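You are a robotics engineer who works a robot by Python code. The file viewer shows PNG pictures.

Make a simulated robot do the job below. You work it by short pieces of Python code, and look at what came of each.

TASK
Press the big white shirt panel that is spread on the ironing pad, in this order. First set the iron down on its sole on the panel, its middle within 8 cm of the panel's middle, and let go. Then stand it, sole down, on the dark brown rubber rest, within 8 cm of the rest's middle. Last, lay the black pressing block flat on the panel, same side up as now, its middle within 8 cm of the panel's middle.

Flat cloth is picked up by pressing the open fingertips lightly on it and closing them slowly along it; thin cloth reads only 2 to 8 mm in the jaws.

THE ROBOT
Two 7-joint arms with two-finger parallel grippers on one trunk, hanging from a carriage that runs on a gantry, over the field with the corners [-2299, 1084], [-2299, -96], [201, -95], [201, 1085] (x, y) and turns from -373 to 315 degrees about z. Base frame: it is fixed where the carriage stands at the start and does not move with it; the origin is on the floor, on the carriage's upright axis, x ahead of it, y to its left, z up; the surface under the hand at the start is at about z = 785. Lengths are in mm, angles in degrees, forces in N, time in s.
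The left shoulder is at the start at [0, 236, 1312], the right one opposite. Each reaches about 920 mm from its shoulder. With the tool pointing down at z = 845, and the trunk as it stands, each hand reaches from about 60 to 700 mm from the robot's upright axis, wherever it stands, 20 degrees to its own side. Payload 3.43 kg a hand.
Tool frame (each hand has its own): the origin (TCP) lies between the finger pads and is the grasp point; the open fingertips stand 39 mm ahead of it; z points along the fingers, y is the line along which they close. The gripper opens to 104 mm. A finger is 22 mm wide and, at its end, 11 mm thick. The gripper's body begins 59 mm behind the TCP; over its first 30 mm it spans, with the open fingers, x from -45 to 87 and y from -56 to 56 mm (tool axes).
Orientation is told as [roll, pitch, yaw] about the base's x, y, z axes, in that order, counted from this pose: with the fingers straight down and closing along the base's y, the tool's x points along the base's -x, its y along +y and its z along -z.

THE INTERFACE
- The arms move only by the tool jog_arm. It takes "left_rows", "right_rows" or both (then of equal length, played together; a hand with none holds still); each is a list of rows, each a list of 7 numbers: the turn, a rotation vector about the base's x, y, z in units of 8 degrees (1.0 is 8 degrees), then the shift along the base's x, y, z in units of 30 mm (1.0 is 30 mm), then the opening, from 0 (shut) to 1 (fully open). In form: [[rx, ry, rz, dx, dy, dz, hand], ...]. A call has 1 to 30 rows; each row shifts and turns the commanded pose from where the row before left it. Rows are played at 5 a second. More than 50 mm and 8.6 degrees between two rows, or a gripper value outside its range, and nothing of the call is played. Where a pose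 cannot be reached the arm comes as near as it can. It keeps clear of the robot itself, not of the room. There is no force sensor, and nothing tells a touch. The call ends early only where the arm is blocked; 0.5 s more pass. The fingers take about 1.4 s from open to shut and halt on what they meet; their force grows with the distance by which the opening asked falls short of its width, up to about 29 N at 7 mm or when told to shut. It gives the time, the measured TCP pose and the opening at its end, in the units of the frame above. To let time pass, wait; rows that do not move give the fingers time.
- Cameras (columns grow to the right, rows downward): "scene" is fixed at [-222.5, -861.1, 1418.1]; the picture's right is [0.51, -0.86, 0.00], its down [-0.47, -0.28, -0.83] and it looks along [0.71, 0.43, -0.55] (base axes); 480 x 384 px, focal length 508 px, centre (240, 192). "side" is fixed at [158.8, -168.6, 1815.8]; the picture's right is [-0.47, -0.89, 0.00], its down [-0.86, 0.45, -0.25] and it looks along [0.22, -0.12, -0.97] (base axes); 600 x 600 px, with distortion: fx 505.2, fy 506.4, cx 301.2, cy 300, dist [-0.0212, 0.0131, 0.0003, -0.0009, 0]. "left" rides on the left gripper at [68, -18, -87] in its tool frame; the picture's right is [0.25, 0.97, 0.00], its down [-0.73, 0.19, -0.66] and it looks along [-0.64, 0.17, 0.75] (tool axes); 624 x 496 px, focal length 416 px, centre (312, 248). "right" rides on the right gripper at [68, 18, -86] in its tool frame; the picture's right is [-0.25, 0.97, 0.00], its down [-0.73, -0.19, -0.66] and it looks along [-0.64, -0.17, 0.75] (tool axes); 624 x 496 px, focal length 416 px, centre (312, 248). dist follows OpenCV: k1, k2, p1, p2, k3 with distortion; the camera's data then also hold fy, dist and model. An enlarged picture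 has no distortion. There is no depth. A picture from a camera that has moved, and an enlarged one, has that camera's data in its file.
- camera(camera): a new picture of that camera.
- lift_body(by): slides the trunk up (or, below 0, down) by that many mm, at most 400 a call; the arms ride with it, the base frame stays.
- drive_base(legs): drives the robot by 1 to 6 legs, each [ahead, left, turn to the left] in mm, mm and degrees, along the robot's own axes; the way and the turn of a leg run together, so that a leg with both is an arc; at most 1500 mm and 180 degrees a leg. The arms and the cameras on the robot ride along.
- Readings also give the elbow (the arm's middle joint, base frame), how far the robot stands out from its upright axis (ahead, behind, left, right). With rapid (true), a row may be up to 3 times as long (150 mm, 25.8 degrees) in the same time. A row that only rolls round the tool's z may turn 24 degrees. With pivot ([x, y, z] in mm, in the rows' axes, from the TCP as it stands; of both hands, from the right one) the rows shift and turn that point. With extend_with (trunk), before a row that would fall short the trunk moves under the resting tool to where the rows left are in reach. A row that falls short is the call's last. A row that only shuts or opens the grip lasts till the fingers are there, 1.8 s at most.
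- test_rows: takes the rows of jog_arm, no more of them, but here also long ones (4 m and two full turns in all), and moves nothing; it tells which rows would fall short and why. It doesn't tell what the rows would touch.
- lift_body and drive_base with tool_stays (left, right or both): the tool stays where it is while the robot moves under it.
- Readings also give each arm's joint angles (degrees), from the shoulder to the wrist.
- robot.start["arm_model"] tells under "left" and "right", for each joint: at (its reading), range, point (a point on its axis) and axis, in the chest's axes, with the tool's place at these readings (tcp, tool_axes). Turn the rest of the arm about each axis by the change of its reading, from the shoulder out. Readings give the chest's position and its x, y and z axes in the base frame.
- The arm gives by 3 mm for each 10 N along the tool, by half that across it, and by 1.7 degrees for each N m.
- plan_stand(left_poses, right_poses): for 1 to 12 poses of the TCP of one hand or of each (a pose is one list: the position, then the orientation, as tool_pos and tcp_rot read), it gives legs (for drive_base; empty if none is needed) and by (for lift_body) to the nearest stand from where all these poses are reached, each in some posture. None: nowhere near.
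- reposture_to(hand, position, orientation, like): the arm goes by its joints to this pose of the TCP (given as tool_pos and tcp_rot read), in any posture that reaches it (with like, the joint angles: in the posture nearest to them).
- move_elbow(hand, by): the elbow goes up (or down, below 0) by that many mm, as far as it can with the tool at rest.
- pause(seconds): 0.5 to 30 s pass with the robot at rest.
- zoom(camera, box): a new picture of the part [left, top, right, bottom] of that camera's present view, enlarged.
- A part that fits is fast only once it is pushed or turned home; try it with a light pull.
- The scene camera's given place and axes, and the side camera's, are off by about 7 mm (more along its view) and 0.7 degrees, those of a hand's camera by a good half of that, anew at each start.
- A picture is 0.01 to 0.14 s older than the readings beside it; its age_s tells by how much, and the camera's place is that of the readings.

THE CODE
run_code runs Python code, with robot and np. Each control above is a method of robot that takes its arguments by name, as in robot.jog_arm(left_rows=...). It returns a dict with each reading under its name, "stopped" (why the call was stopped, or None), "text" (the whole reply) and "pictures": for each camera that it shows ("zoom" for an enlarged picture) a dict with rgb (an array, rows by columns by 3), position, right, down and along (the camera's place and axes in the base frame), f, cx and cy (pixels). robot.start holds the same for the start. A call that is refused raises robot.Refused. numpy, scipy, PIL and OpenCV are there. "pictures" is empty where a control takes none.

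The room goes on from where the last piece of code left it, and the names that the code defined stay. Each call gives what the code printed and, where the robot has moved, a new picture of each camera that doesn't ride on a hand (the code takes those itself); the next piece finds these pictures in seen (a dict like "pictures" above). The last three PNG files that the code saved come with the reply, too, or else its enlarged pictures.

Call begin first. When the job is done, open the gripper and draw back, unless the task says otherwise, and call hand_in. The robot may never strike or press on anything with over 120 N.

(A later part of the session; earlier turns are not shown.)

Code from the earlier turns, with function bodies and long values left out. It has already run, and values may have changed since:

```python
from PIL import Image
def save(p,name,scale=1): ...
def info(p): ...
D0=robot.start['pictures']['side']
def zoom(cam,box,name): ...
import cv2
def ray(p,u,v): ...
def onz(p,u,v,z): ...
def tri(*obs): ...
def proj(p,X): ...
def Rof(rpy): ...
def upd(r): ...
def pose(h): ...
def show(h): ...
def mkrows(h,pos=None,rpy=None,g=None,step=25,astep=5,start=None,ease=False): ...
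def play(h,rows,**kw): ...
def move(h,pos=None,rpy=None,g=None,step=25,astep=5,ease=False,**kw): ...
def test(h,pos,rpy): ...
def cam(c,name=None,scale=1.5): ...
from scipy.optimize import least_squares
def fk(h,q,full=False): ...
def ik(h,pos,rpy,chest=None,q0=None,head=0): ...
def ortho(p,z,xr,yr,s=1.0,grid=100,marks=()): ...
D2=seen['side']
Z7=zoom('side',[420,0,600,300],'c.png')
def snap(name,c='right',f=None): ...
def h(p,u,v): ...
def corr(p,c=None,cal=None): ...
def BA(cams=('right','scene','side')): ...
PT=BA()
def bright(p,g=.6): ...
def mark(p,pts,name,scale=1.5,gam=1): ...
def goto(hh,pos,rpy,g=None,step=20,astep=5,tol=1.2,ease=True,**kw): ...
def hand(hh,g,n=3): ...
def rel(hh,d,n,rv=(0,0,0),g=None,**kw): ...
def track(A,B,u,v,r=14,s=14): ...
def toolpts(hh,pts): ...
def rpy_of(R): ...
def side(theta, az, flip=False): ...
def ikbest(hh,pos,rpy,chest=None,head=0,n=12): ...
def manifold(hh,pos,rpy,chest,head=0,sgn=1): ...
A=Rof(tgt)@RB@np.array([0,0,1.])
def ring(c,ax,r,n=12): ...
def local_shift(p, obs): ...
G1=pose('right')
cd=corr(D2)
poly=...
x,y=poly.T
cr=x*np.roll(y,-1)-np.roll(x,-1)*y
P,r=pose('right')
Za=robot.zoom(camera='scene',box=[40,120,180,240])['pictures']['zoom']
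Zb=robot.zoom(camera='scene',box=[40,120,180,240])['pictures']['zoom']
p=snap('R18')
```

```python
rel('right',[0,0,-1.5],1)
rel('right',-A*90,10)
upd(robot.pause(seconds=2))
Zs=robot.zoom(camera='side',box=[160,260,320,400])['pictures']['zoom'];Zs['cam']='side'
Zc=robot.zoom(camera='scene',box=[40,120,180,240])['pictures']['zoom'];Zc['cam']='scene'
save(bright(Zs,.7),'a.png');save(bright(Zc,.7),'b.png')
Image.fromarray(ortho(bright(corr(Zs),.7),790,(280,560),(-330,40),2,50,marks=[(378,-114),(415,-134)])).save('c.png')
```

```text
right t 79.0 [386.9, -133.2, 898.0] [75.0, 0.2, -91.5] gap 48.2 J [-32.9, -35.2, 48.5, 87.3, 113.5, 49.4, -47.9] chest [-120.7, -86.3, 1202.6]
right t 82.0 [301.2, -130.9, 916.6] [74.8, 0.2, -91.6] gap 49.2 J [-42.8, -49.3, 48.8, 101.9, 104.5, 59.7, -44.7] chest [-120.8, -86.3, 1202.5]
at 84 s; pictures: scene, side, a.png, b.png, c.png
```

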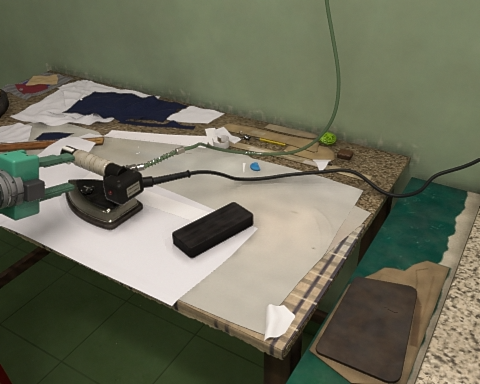

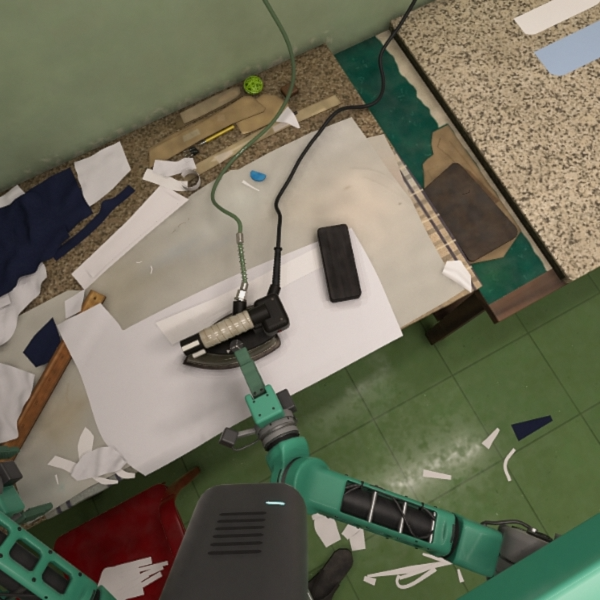

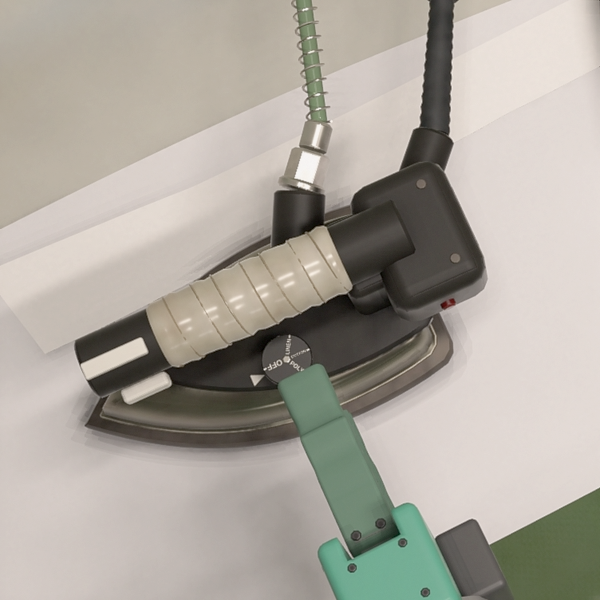

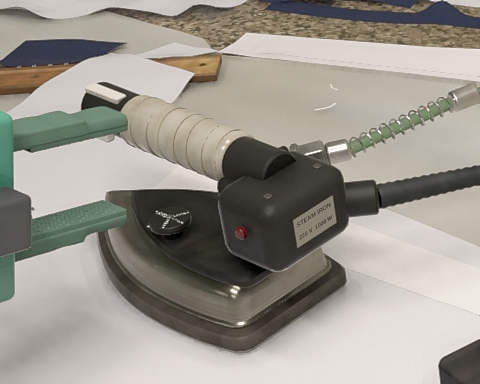

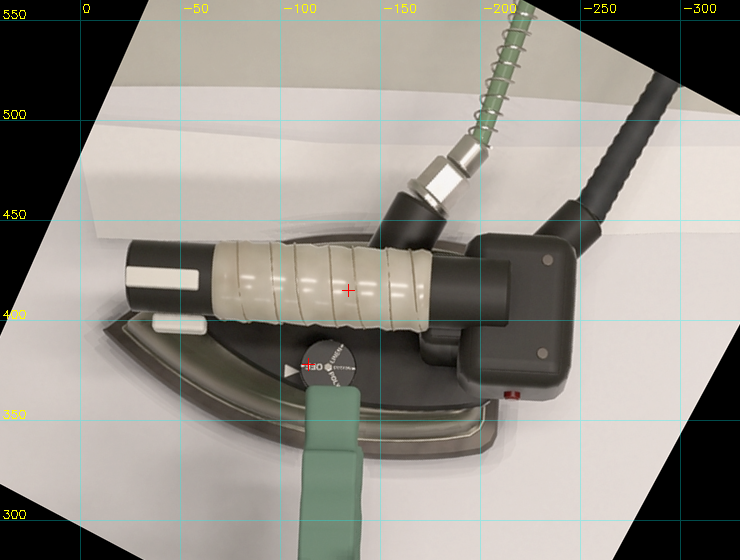

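```python
rel('right',A*55,6)
p=snap('R19');p['cam']='right';save(bright(p,.7),'a.png',1.2)
def path(hh,wps,step=12,astep=2.5,g=None):
    rows=[];st=pose(hh)
    for pos,rpy in wps:
        rows+=mkrows(hh,pos,rpy,g,step,astep,start=st);st=(np.array(pos,float),np.array(rpy,float))
    return rows
th=74.6
wps=[([385,-134,896],side(th,-1.5,True)),([385,-134,975],side(th,-1.5,True)),([400,-430,975],side(th,-43,True)),([398,-729,975],side(th,-85.5,True)),([398,-729,844],side(th,-85.5,True))]
rows=path('right',wps,45,8);print(len(rows));print(robot.test_rows(right_rows=rows)['text'])
```

```text
right t 85.6 [351.5, -131.9, 902.8] [74.7, 0.2, -91.5] gap 49.2 J [-36.4, -41.1, 48.7, 93.3, 110.3, 53.1, -46.7] chest [-120.8, -86.3, 1202.6]
20
every row is in reach
at 86 s; pictures: scene, side, a.png
```

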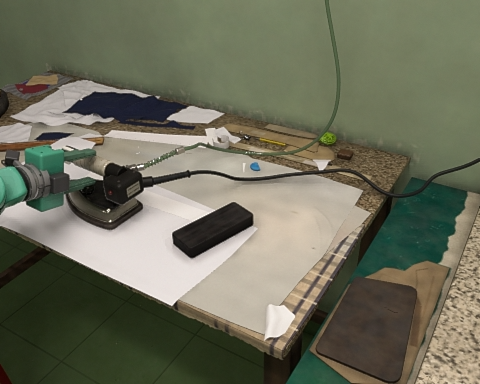

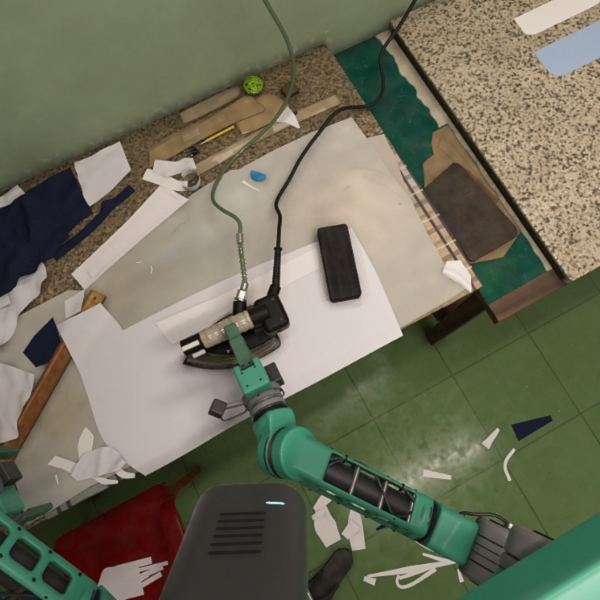

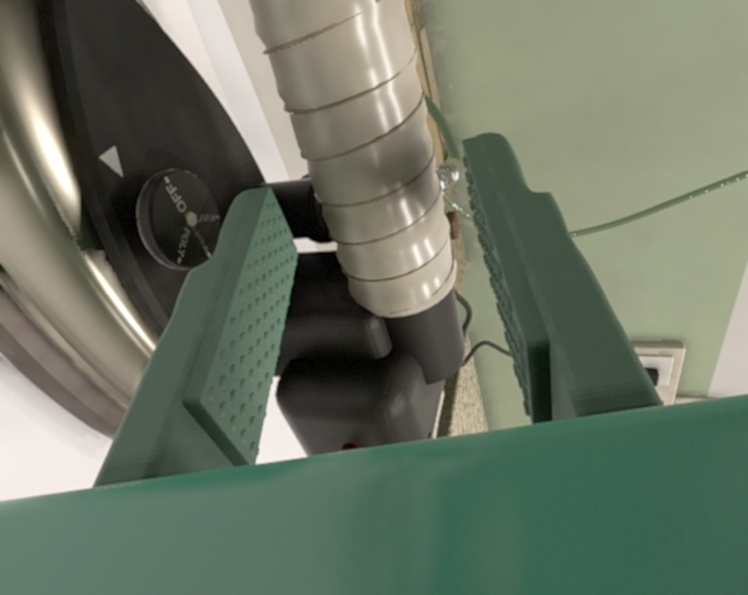

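```python
rel('right',A*35+[0,0,2.5],7)
p=snap('R20');p['cam']='right';save(bright(p,.7),'a.png',1.2)
hand('right',0.0,3)
G3=pose('right')
p=snap('R21');p['cam']='right';save(bright(p,.7),'b.png',1.2)
```

```text
right t 87.5 [385.6, -133.6, 897.1] [74.7, 0.3, -91.5] gap 49.2 J [-33.0, -35.5, 48.5, 87.5, 113.7, 49.6, -48.0] chest [-120.9, -85.9, 1202.6]
right t 88.9 [385.8, -134.5, 894.3] [74.6, 0.3, -91.6] gap 30.5 J [-32.9, -35.4, 48.4, 87.3, 113.8, 49.4, -47.8] chest [-121.0, -86.3, 1202.5]
at 89 s; pictures: scene, side, a.png, b.png
```

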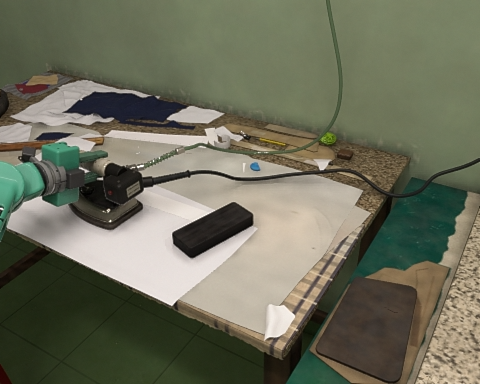

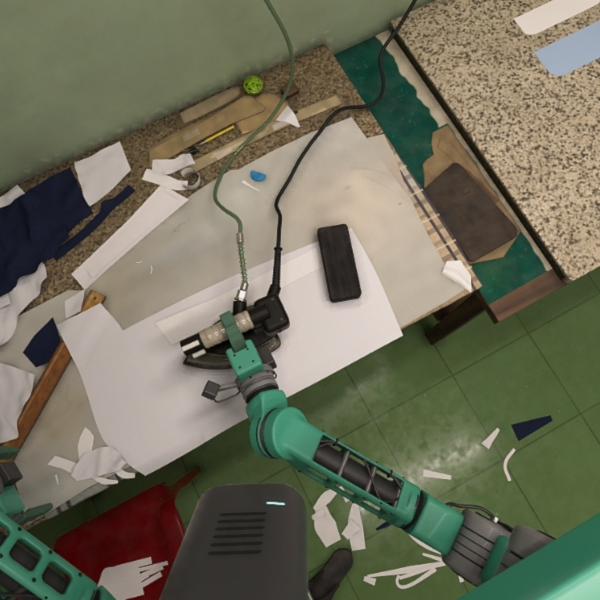

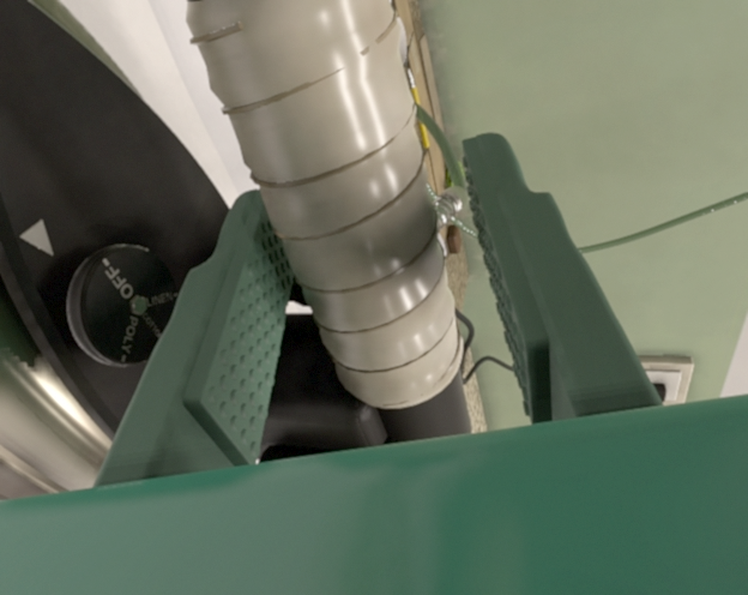

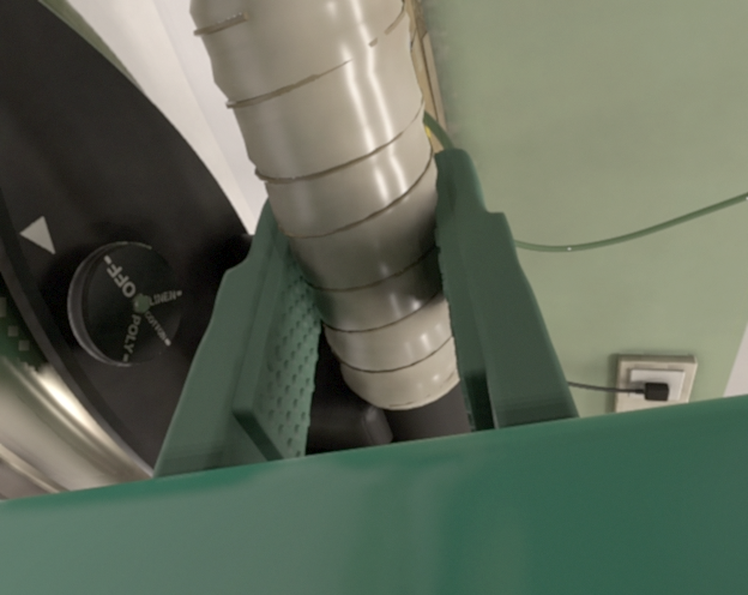

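```python
Zn=robot.zoom(camera='side',box=[120,60,340,240])['pictures']['zoom'];Zn['cam']='side'
a=ortho(corr(D0),790,(650,950),(-520,-60),1.8,50);b=ortho(corr(Zn),790,(650,950),(-520,-60),1.8,50)
Image.fromarray(np.vstack([a,b])).save('a.png')
Zm=robot.zoom(camera='scene',box=[180,100,280,180])['pictures']['zoom'];save(Zm,'b.png',1.6)
```

```text
at 89 s; pictures: a.png, b.png
```

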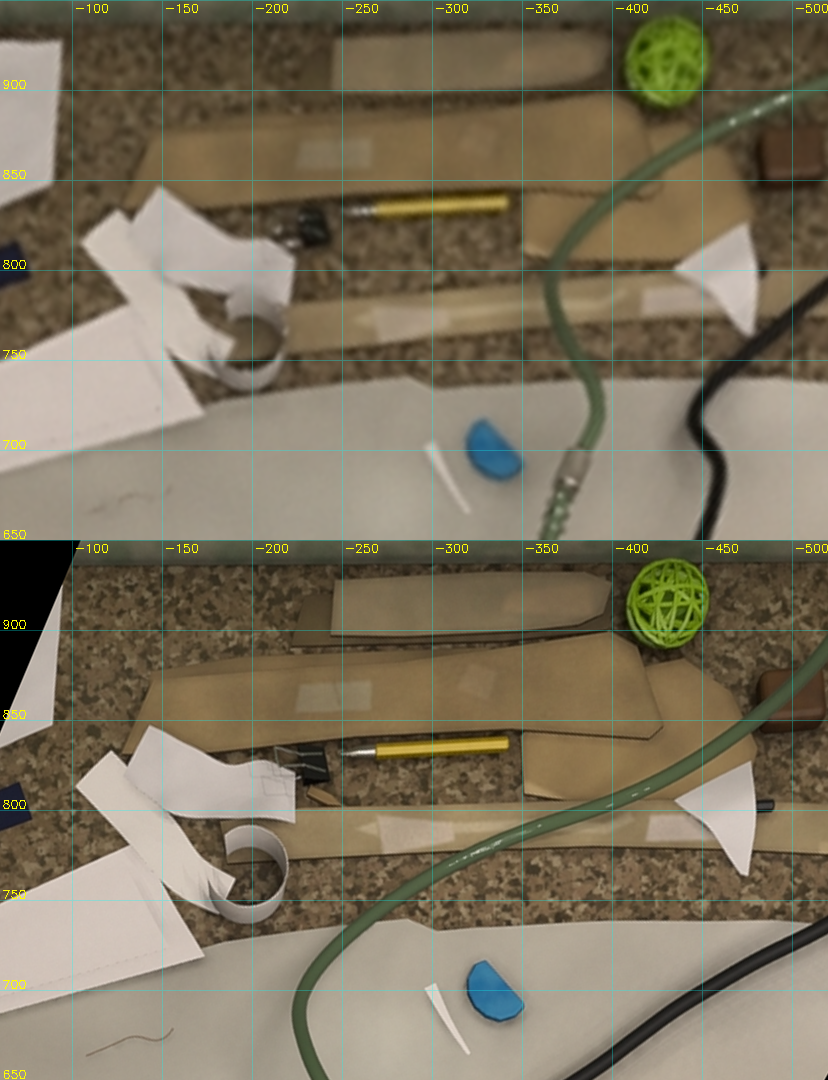

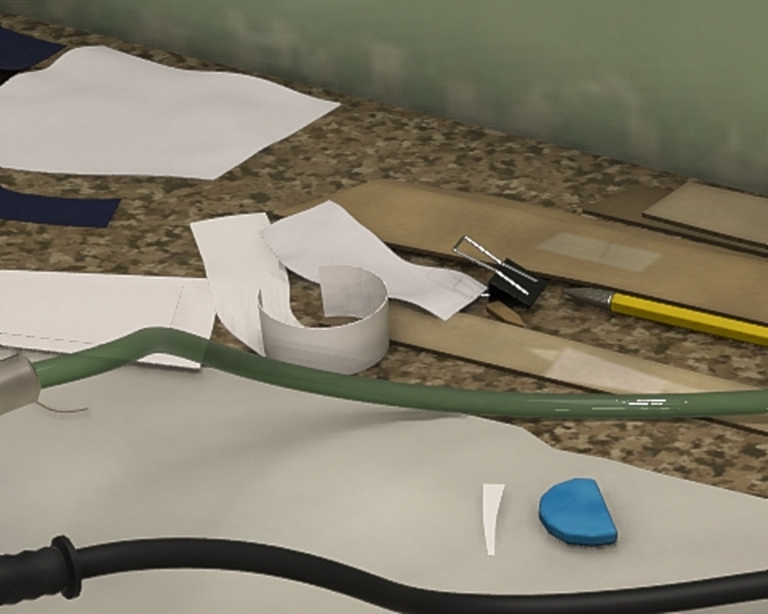

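```python
import os,glob
fs=sorted(glob.glob('*_side.png'));print(os.getcwd(),fs)
ims=[]
for f in fs[-9:]:
    im=Image.open(f).convert('RGB').crop((130,50,400,230)).resize((540,360),Image.LANCZOS);a=np.array(im);cv2.putText(a,f,(5,15),0,.5,(255,255,0),1);ims.append(a)
Image.fromarray(np.vstack([np.hstack(ims[i:i+3]) for i in (0,3,6)])).save('a.png')
```

```text
/workdir/runs/start0 []
Traceback (most recent call last):
  File "code37", line 6, in <module>
    Image.fromarray(np.vstack([np.hstack(ims[i:i+3]) for i in (0,3,6)])).save('a.png')
                               ~~~~~~~~~^^^^^^^^^^^^
ValueError: need at least one array to concatenate
at 89 s; pictures: none, as the robot has not moved
```

```python
print(sorted(os.listdir('.')))
D5=seen['side'];D5['cam']='side'
Zn2=robot.zoom(camera='side',box=[220,20,440,200])['pictures']['zoom'];Zn2['cam']='side'
a=ortho(corr(D2),790,(650,960),(-720,-100),1.6,50);b=ortho(corr(Zn2),790,(650,960),(-720,-100),1.6,50)
Image.fromarray(np.vstack([a,b])).save('a.png')
Zm2=robot.zoom(camera='scene',box=[250,110,420,220])['pictures']['zoom'];save(Zm2,'b.png',1.8)
```

```text
['.link', '.mark', '.new', '.shown', 'a.png', 'b.png', 'c.png', 'l.png', 'now.json', 'pics', 'printed.txt', 'r.png']
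at 89 s; pictures: a.png, b.png
```

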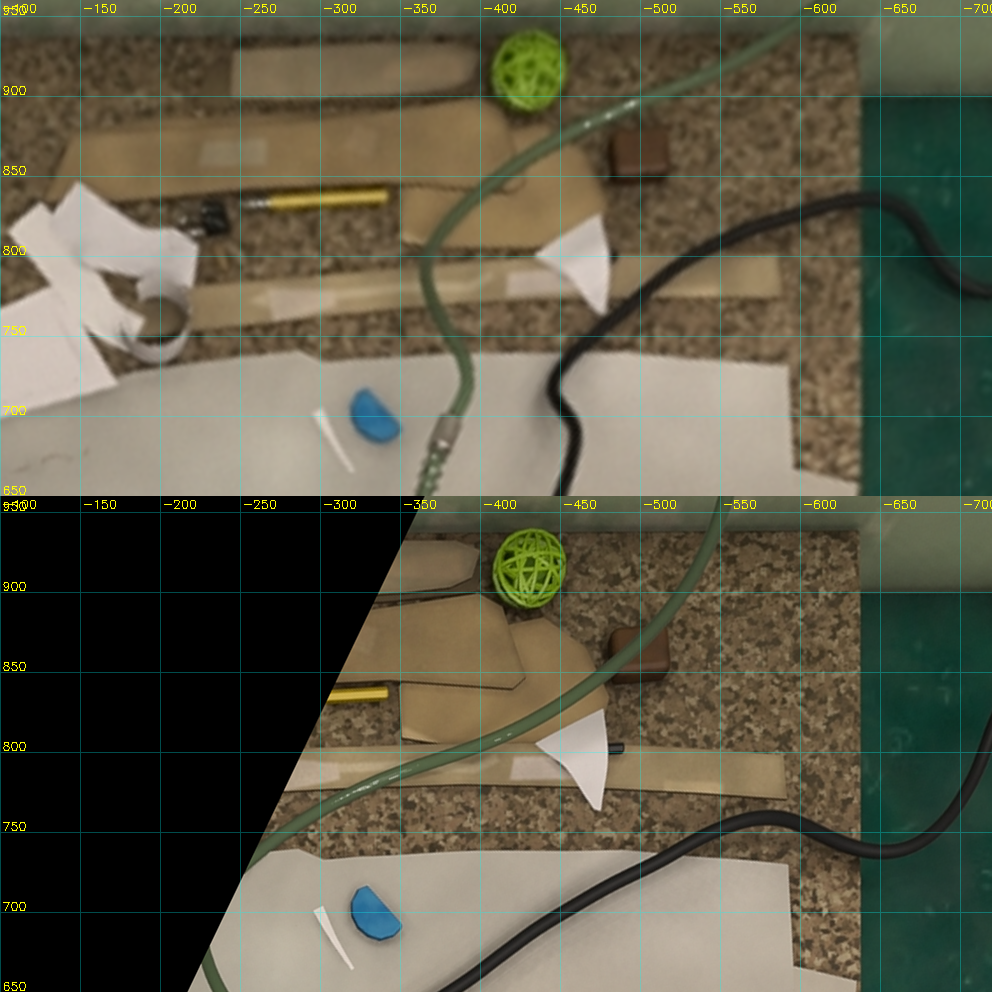

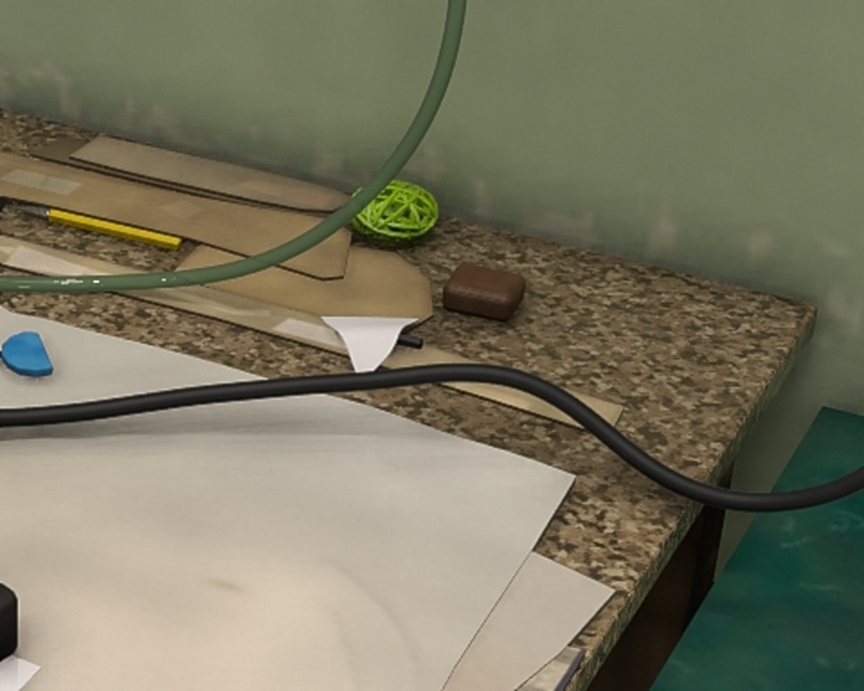

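```python
fs=sorted(glob.glob('pics/*side*.png'));print(fs)
ims=[]
for f in fs[-9:]:
    im=Image.open(f).convert('RGB').crop((130,50,400,230)).resize((540,360),Image.LANCZOS);a=np.array(im);cv2.putText(a,f,(5,15),0,.5,(255,255,0),1);ims.append(a)
if len(ims)==9: Image.fromarray(np.vstack([np.hstack(ims[i:i+3]) for i in (0,3,6)])).save('a.png')
```

```text
['pics/000_side.png', 'pics/001_side.png', 'pics/009_side.png', 'pics/011_side.png', 'pics/016_side.png', 'pics/021_side.png', 'pics/032_side.png', 'pics/036_side.png', 'pics/041_side.png', 'pics/048_side.png', 'pics/055_side.png', 'pics/059_side.png', 'pics/062_side.png', 'pics/067_side.png', 'pics/071_side.png', 'pics/075_side.png', 'pics/080_side.png', 'pics/084_side.png', 'pics/092_side.png', 'pics/097_side.png', 'pics/102_side.png', 'pics/107_side.png', 'pics/113_side.png', 'pics/117_side.png', 'pics/122_side.png']
at 89 s; pictures: a.png
```

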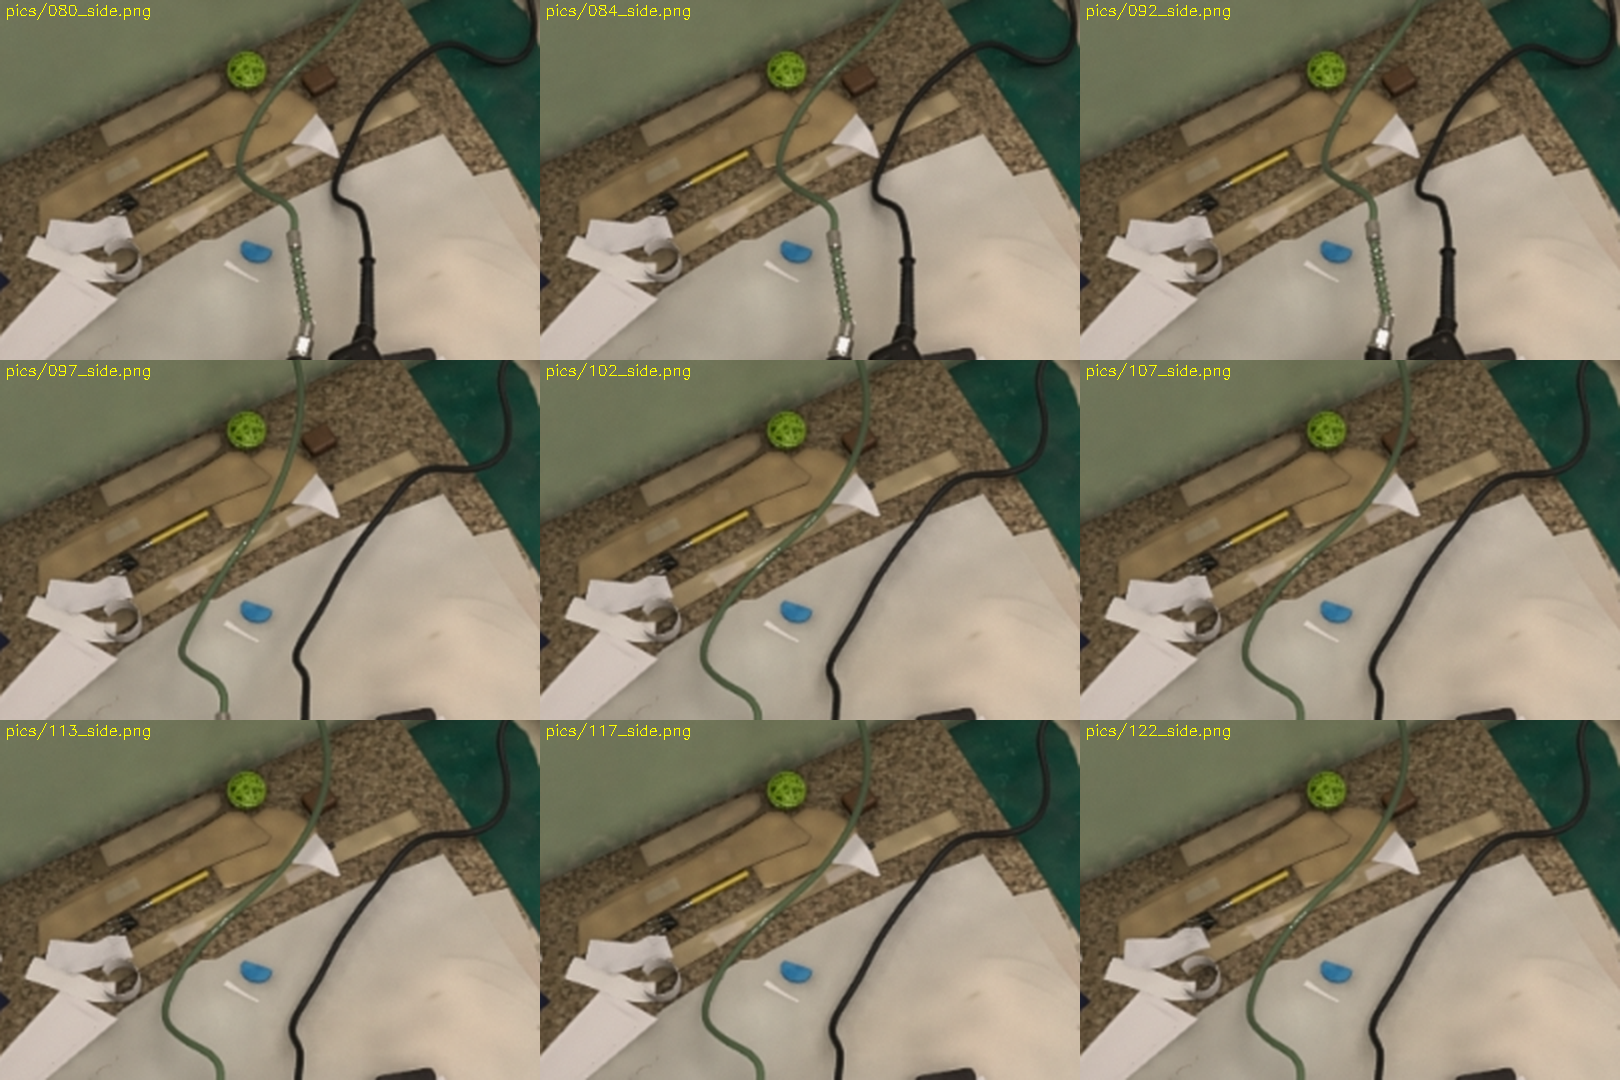

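```python
Rg=G3[1]
move('right',[385,-134,1050],Rg,step=12,ease=True)
p=snap('R22');p['cam']='right';save(bright(p,.7),'a.png',1.2)
wps=[([360,-430,1050],side(th,-43,True)),([398,-729,1050],side(th,-85.5,True)),([398,-729,844],side(th,-85.5,True))]
rows=path('right',wps,45,8);print(len(rows));print(robot.test_rows(right_rows=rows)['text'])
print([onz(corr(Z7),u,v,750) for u,v in [(425,40),(450,70),(465,103),(505,150)]])
```

```text
right t 93.3 [383.3, -134.7, 1050.9] [74.0, 0.4, -91.5] gap 30.5 J [-33.0, -35.9, 64.2, 92.9, 121.5, 67.4, -73.2] chest [-121.3, -85.5, 1202.6]
19
every row is in reach
[array([  804.12, -1114.89,   750.  ]), array([  751.15, -1116.9 ,   750.  ]), array([  701.36, -1105.39,   750.  ]), array([  621.31, -1109.49,   750.  ])]
at 93 s; pictures: scene, side, a.png
```

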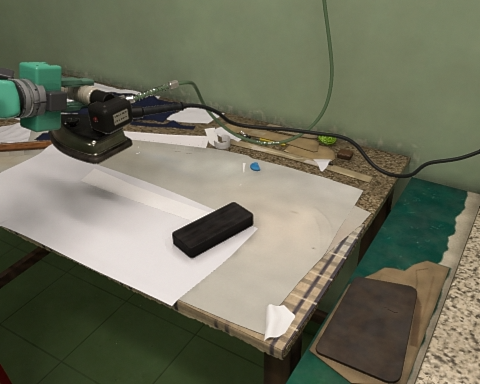

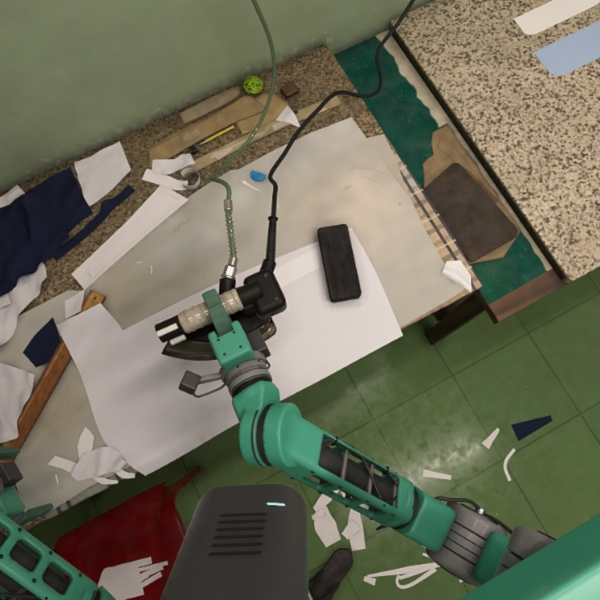

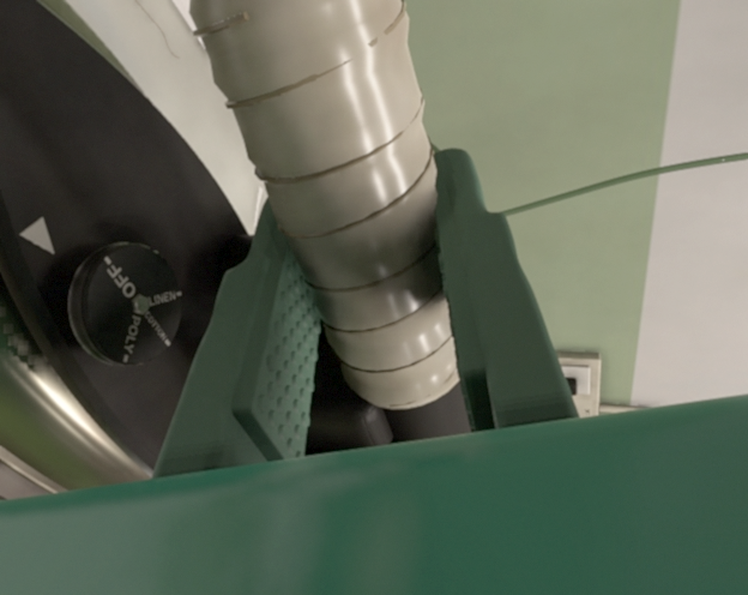

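```python
move('right',[350,-400,1050],side(th,-40,True),step=12,astep=2,ease=True)
p=snap('R23');p['cam']='right';save(bright(p,.7),'a.png',1.2)
```

```text
right t 99.6 [350.7, -399.2, 1051.2] [74.9, -0.4, -129.9] gap 30.5 J [-10.3, -43.6, 62.7, 101.9, 103.8, 78.7, -67.0] chest [-121.8, -83.9, 1203.1]
at 100 s; pictures: scene, side, a.png
```

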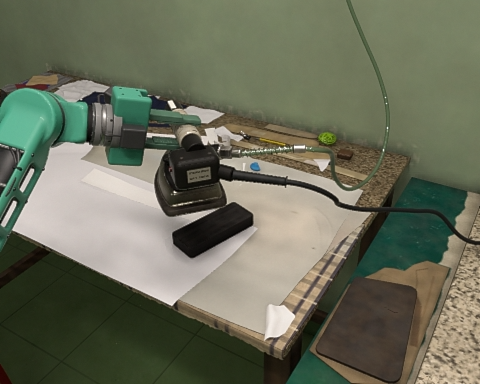

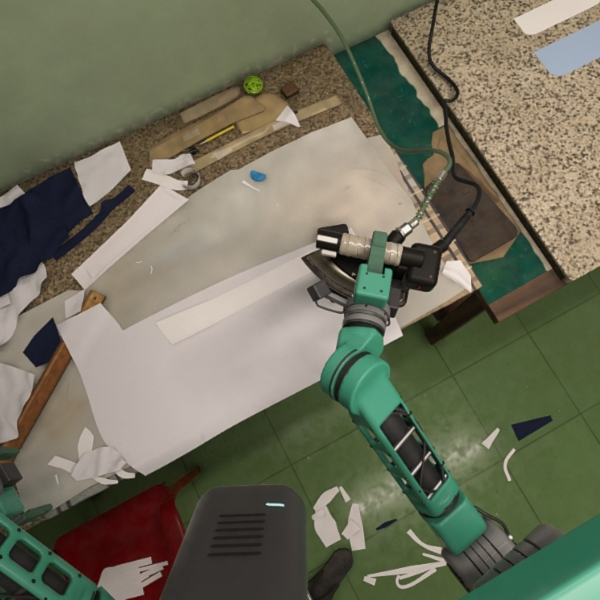

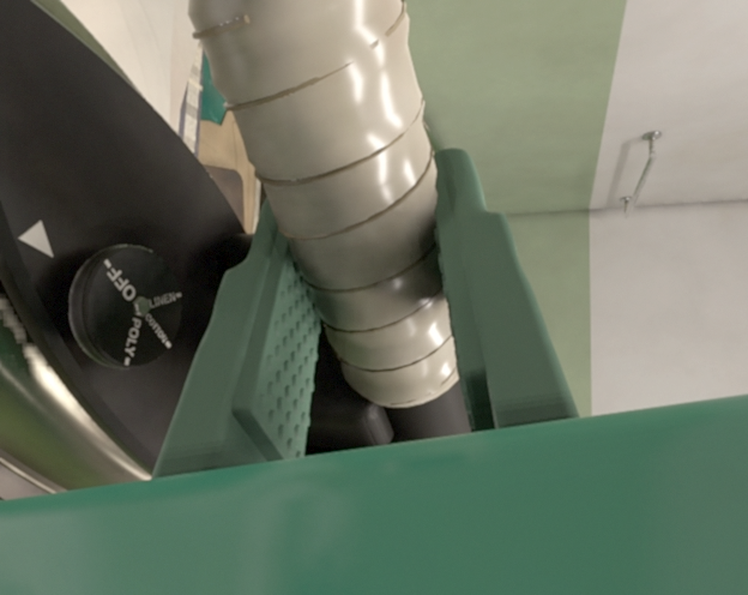

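```python
move('right',[398,-729,1030],side(th,-85.5,True),step=12,astep=2,ease=True)
p=snap('R24');p['cam']='right';save(bright(p,.7),'a.png',1.2)
```

```text
right t 107.5 [399.2, -725.9, 1030.8] [74.6, 0.0, -175.3] gap 30.5 J [21.4, 7.5, 50.6, 52.8, 89.8, 85.8, -53.4] chest [-120.7, -83.8, 1202.7]
at 108 s; pictures: scene, side, a.png
```

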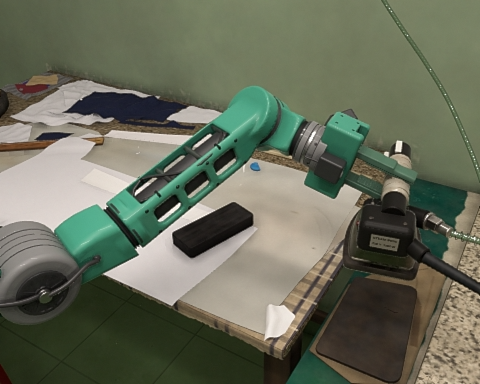

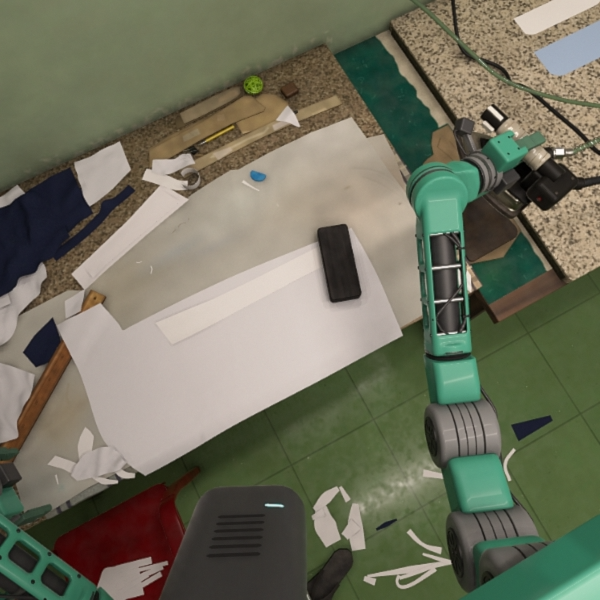

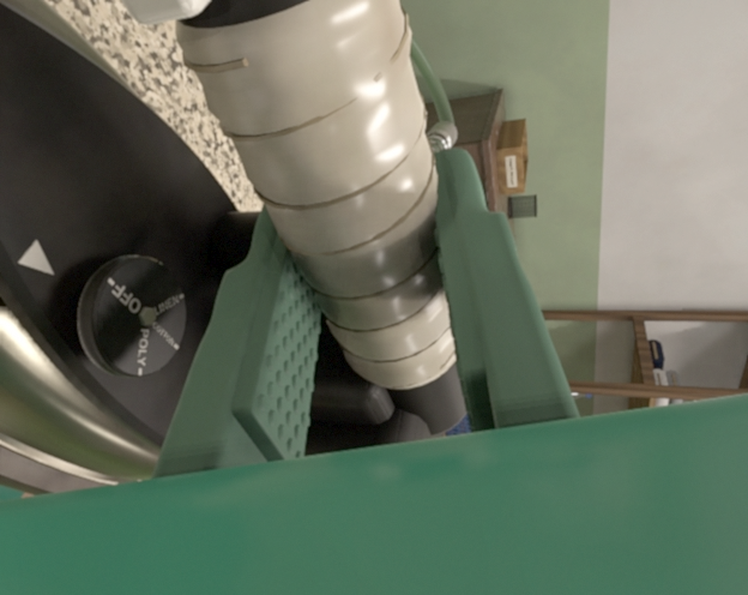

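```python
Zs=robot.zoom(camera='side',box=[440,70,600,230])['pictures']['zoom'];Zs['cam']='side'
Zc=robot.zoom(camera='scene',box=[310,120,480,290])['pictures']['zoom'];Zc['cam']='scene'
save(bright(Zs,.6),'a.png',1.5);save(bright(Zc,.6),'b.png',2)
L2=cam('left','c.png')
```

```text
at 108 s; pictures: a.png, b.png, c.png
```

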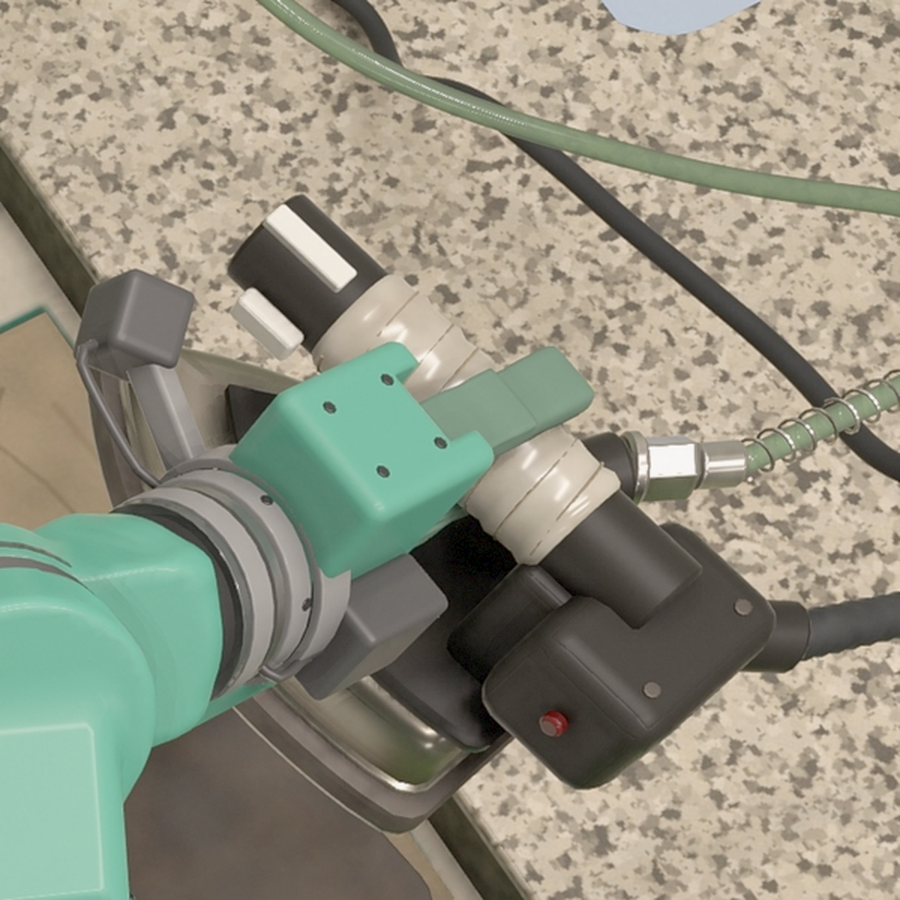

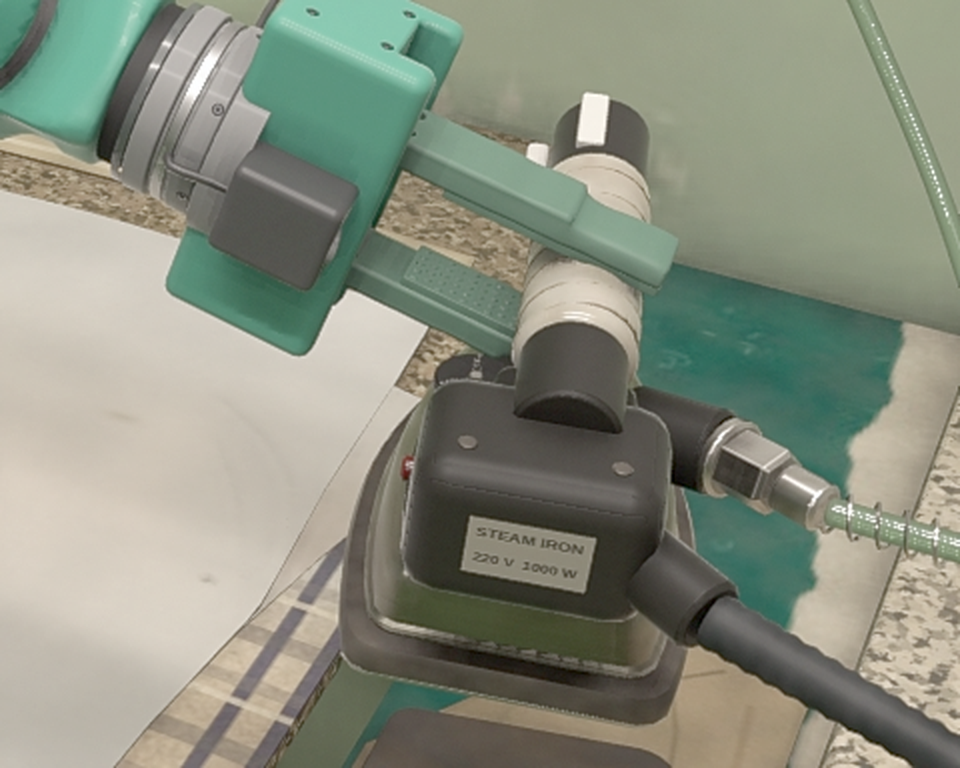

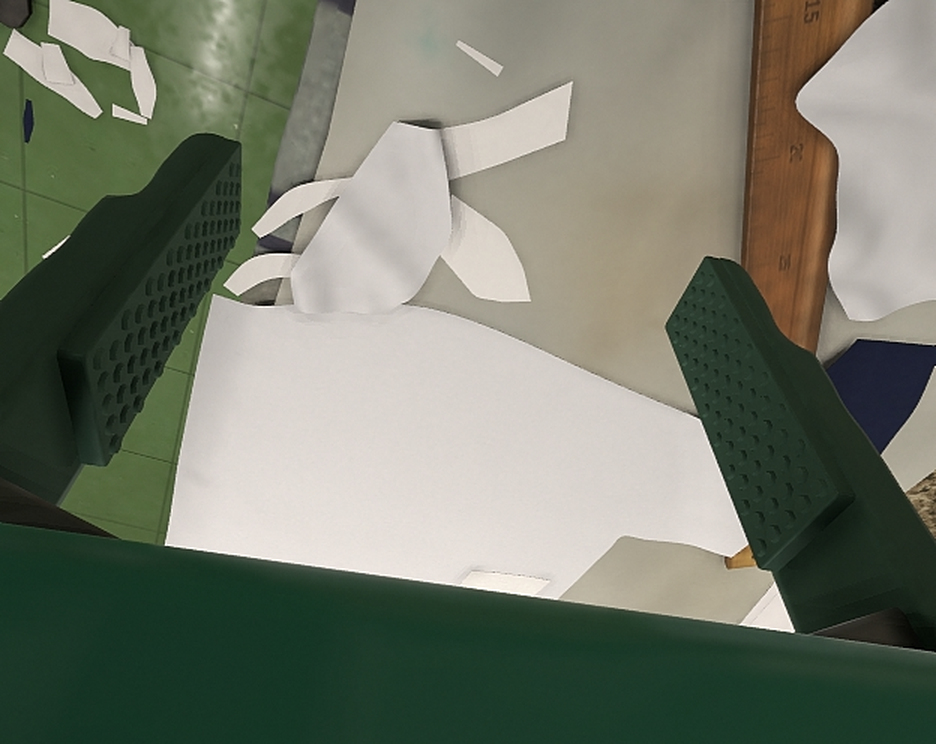

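```python
O0=np.array([482.5,-250.5,785.]);F0=Rof([0,0,89.0])
MOD={n:F0.T@(PT[n]-O0) for n in('screwA','screwB','red','button','dial')}
print(MOD)
def fit_iron(obs,x0):
    def f(x):
        R=Rof(x[3:]);return np.concatenate([(proj(corr(p),x[:3]+R@MOD[n])-(np.array([u,v])/s-.5))*1000/p['f'] for p,s,n,u,v in obs])
    s=least_squares(f,x0);print('iron sole centre',s.x[:3],'roll,pitch,yaw',s.x[3:],'res',np.abs(s.fun).max().round(1));return s.x
X=fit_iron([(Zs,1.5,'screwA',743,607),(Zs,1.5,'screwB',652,689),(Zs,1.5,'red',553,724),(Zs,1.5,'button',310,246),(Zc,2,'screwA',623,469),(Zc,2,'screwB',467,442),(Zc,2,'red',407,467),(Zc,2,'button',594,118),(Zc,2,'dial',476,370)],[420,-730,920,0,0,10])
show('right')
S6=seen['scene'];D6=seen['side'];S6['cam']='scene';D6['cam']='side'
# hose by epipolar matching
hs=[(385,0),(410,38),(440,85),(465,135),(479,175)]
hd=np.array([(412,0),(440,25),(470,54),(500,76),(540,93),(570,101),(599,106)],float)
hd=np.concatenate([np.linspace(hd[i],hd[i+1],20) for i in range(len(hd)-1)])
for uv in hs:
    c=[tri((corr(S6),*uv),(corr(D6),*w)) for w in hd];b=min(c,key=lambda t:t[1][0]);print(uv,b)
```

```text
{'screwA': array([-114.92,  -17.51,  111.6 ]), 'screwB': array([-114.98,   25.02,  112.52]), 'red': array([-102.79,   41.05,   90.83]), 'button': array([ 56.16,   3.1 , 123.18]), 'dial': array([-16.14,  26.82,  62.7 ])}
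iron sole centre [ 428.85 -724.1   923.45] roll,pitch,yaw [-0.03 -2.8  13.45] res 2.3
right t 107.5 [399.2, -725.9, 1030.8] [74.6, 0.0, -175.3] gap 30.5 J [21.4, 7.5, 50.6, 52.8, 89.8, 85.8, -53.4] chest [-120.7, -83.8, 1202.7]
(385, 0) (array([ 635.4, -605.7, 1209.1]), [10.7, 10.7])
(410, 38) (array([ 682.9, -647.8, 1143.2]), [7.0, 7.0])
(440, 85) (array([ 749.6, -706.9, 1049.5]), [0.9, 0.9])
(465, 135) (array([ 710.8, -775.4,  979.1]), [0.2, 0.2])
(479, 175) (array([ 434.6, -829.4, 1056.1]), [0.0, 0.0])
at 108 s; pictures: none, as the robot has not moved
```

```python
def hand_for(X,Xt):
    P,r=pose('right');dR=Rof(Xt[3:])@Rof(X[3:]).T
    return np.array(Xt[:3])+dR@(P-X[:3]),rpy_of(dR@Rof(r))
Pt,rt=hand_for(X,[422,-728,825,0,0,12]);print(Pt,rt)
move('right',Pt,rt,step=8,astep=1,ease=True)
def iron_views(bs,bc):
    Zs=robot.zoom(camera='side',box=bs)['pictures']['zoom'];Zs['cam']='side'
    Zc=robot.zoom(camera='scene',box=bc)['pictures']['zoom'];Zc['cam']='scene'
    return Zs,Zc
Zs,Zc=iron_views([420,100,580,260],[290,170,460,340])
p=snap('R25');p['cam']='right';save(bright(p,.7),'c.png',1.2)
def model_pts(X): return [np.array(X[:3])+Rof(X[3:])@m for m in MOD.values()]
mark(Zs,model_pts([422,-728,825,0,0,12]),'a.png',1.5,.6);mark(Zc,model_pts([422,-728,825,0,0,12]),'b.png',2,.6)
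```

```text
[ 397.49 -728.01  933.65] [  75.     -2.77 -176.76]
right t 111.5 [398.6, -729.0, 934.3] [74.9, -2.8, -176.9] gap 30.5 J [21.3, 8.0, 42.7, 48.2, 86.0, 82.4, -42.2] chest [-120.5, -83.8, 1202.7]
at 112 s; pictures: scene, side, c.png, a.png, b.png
```

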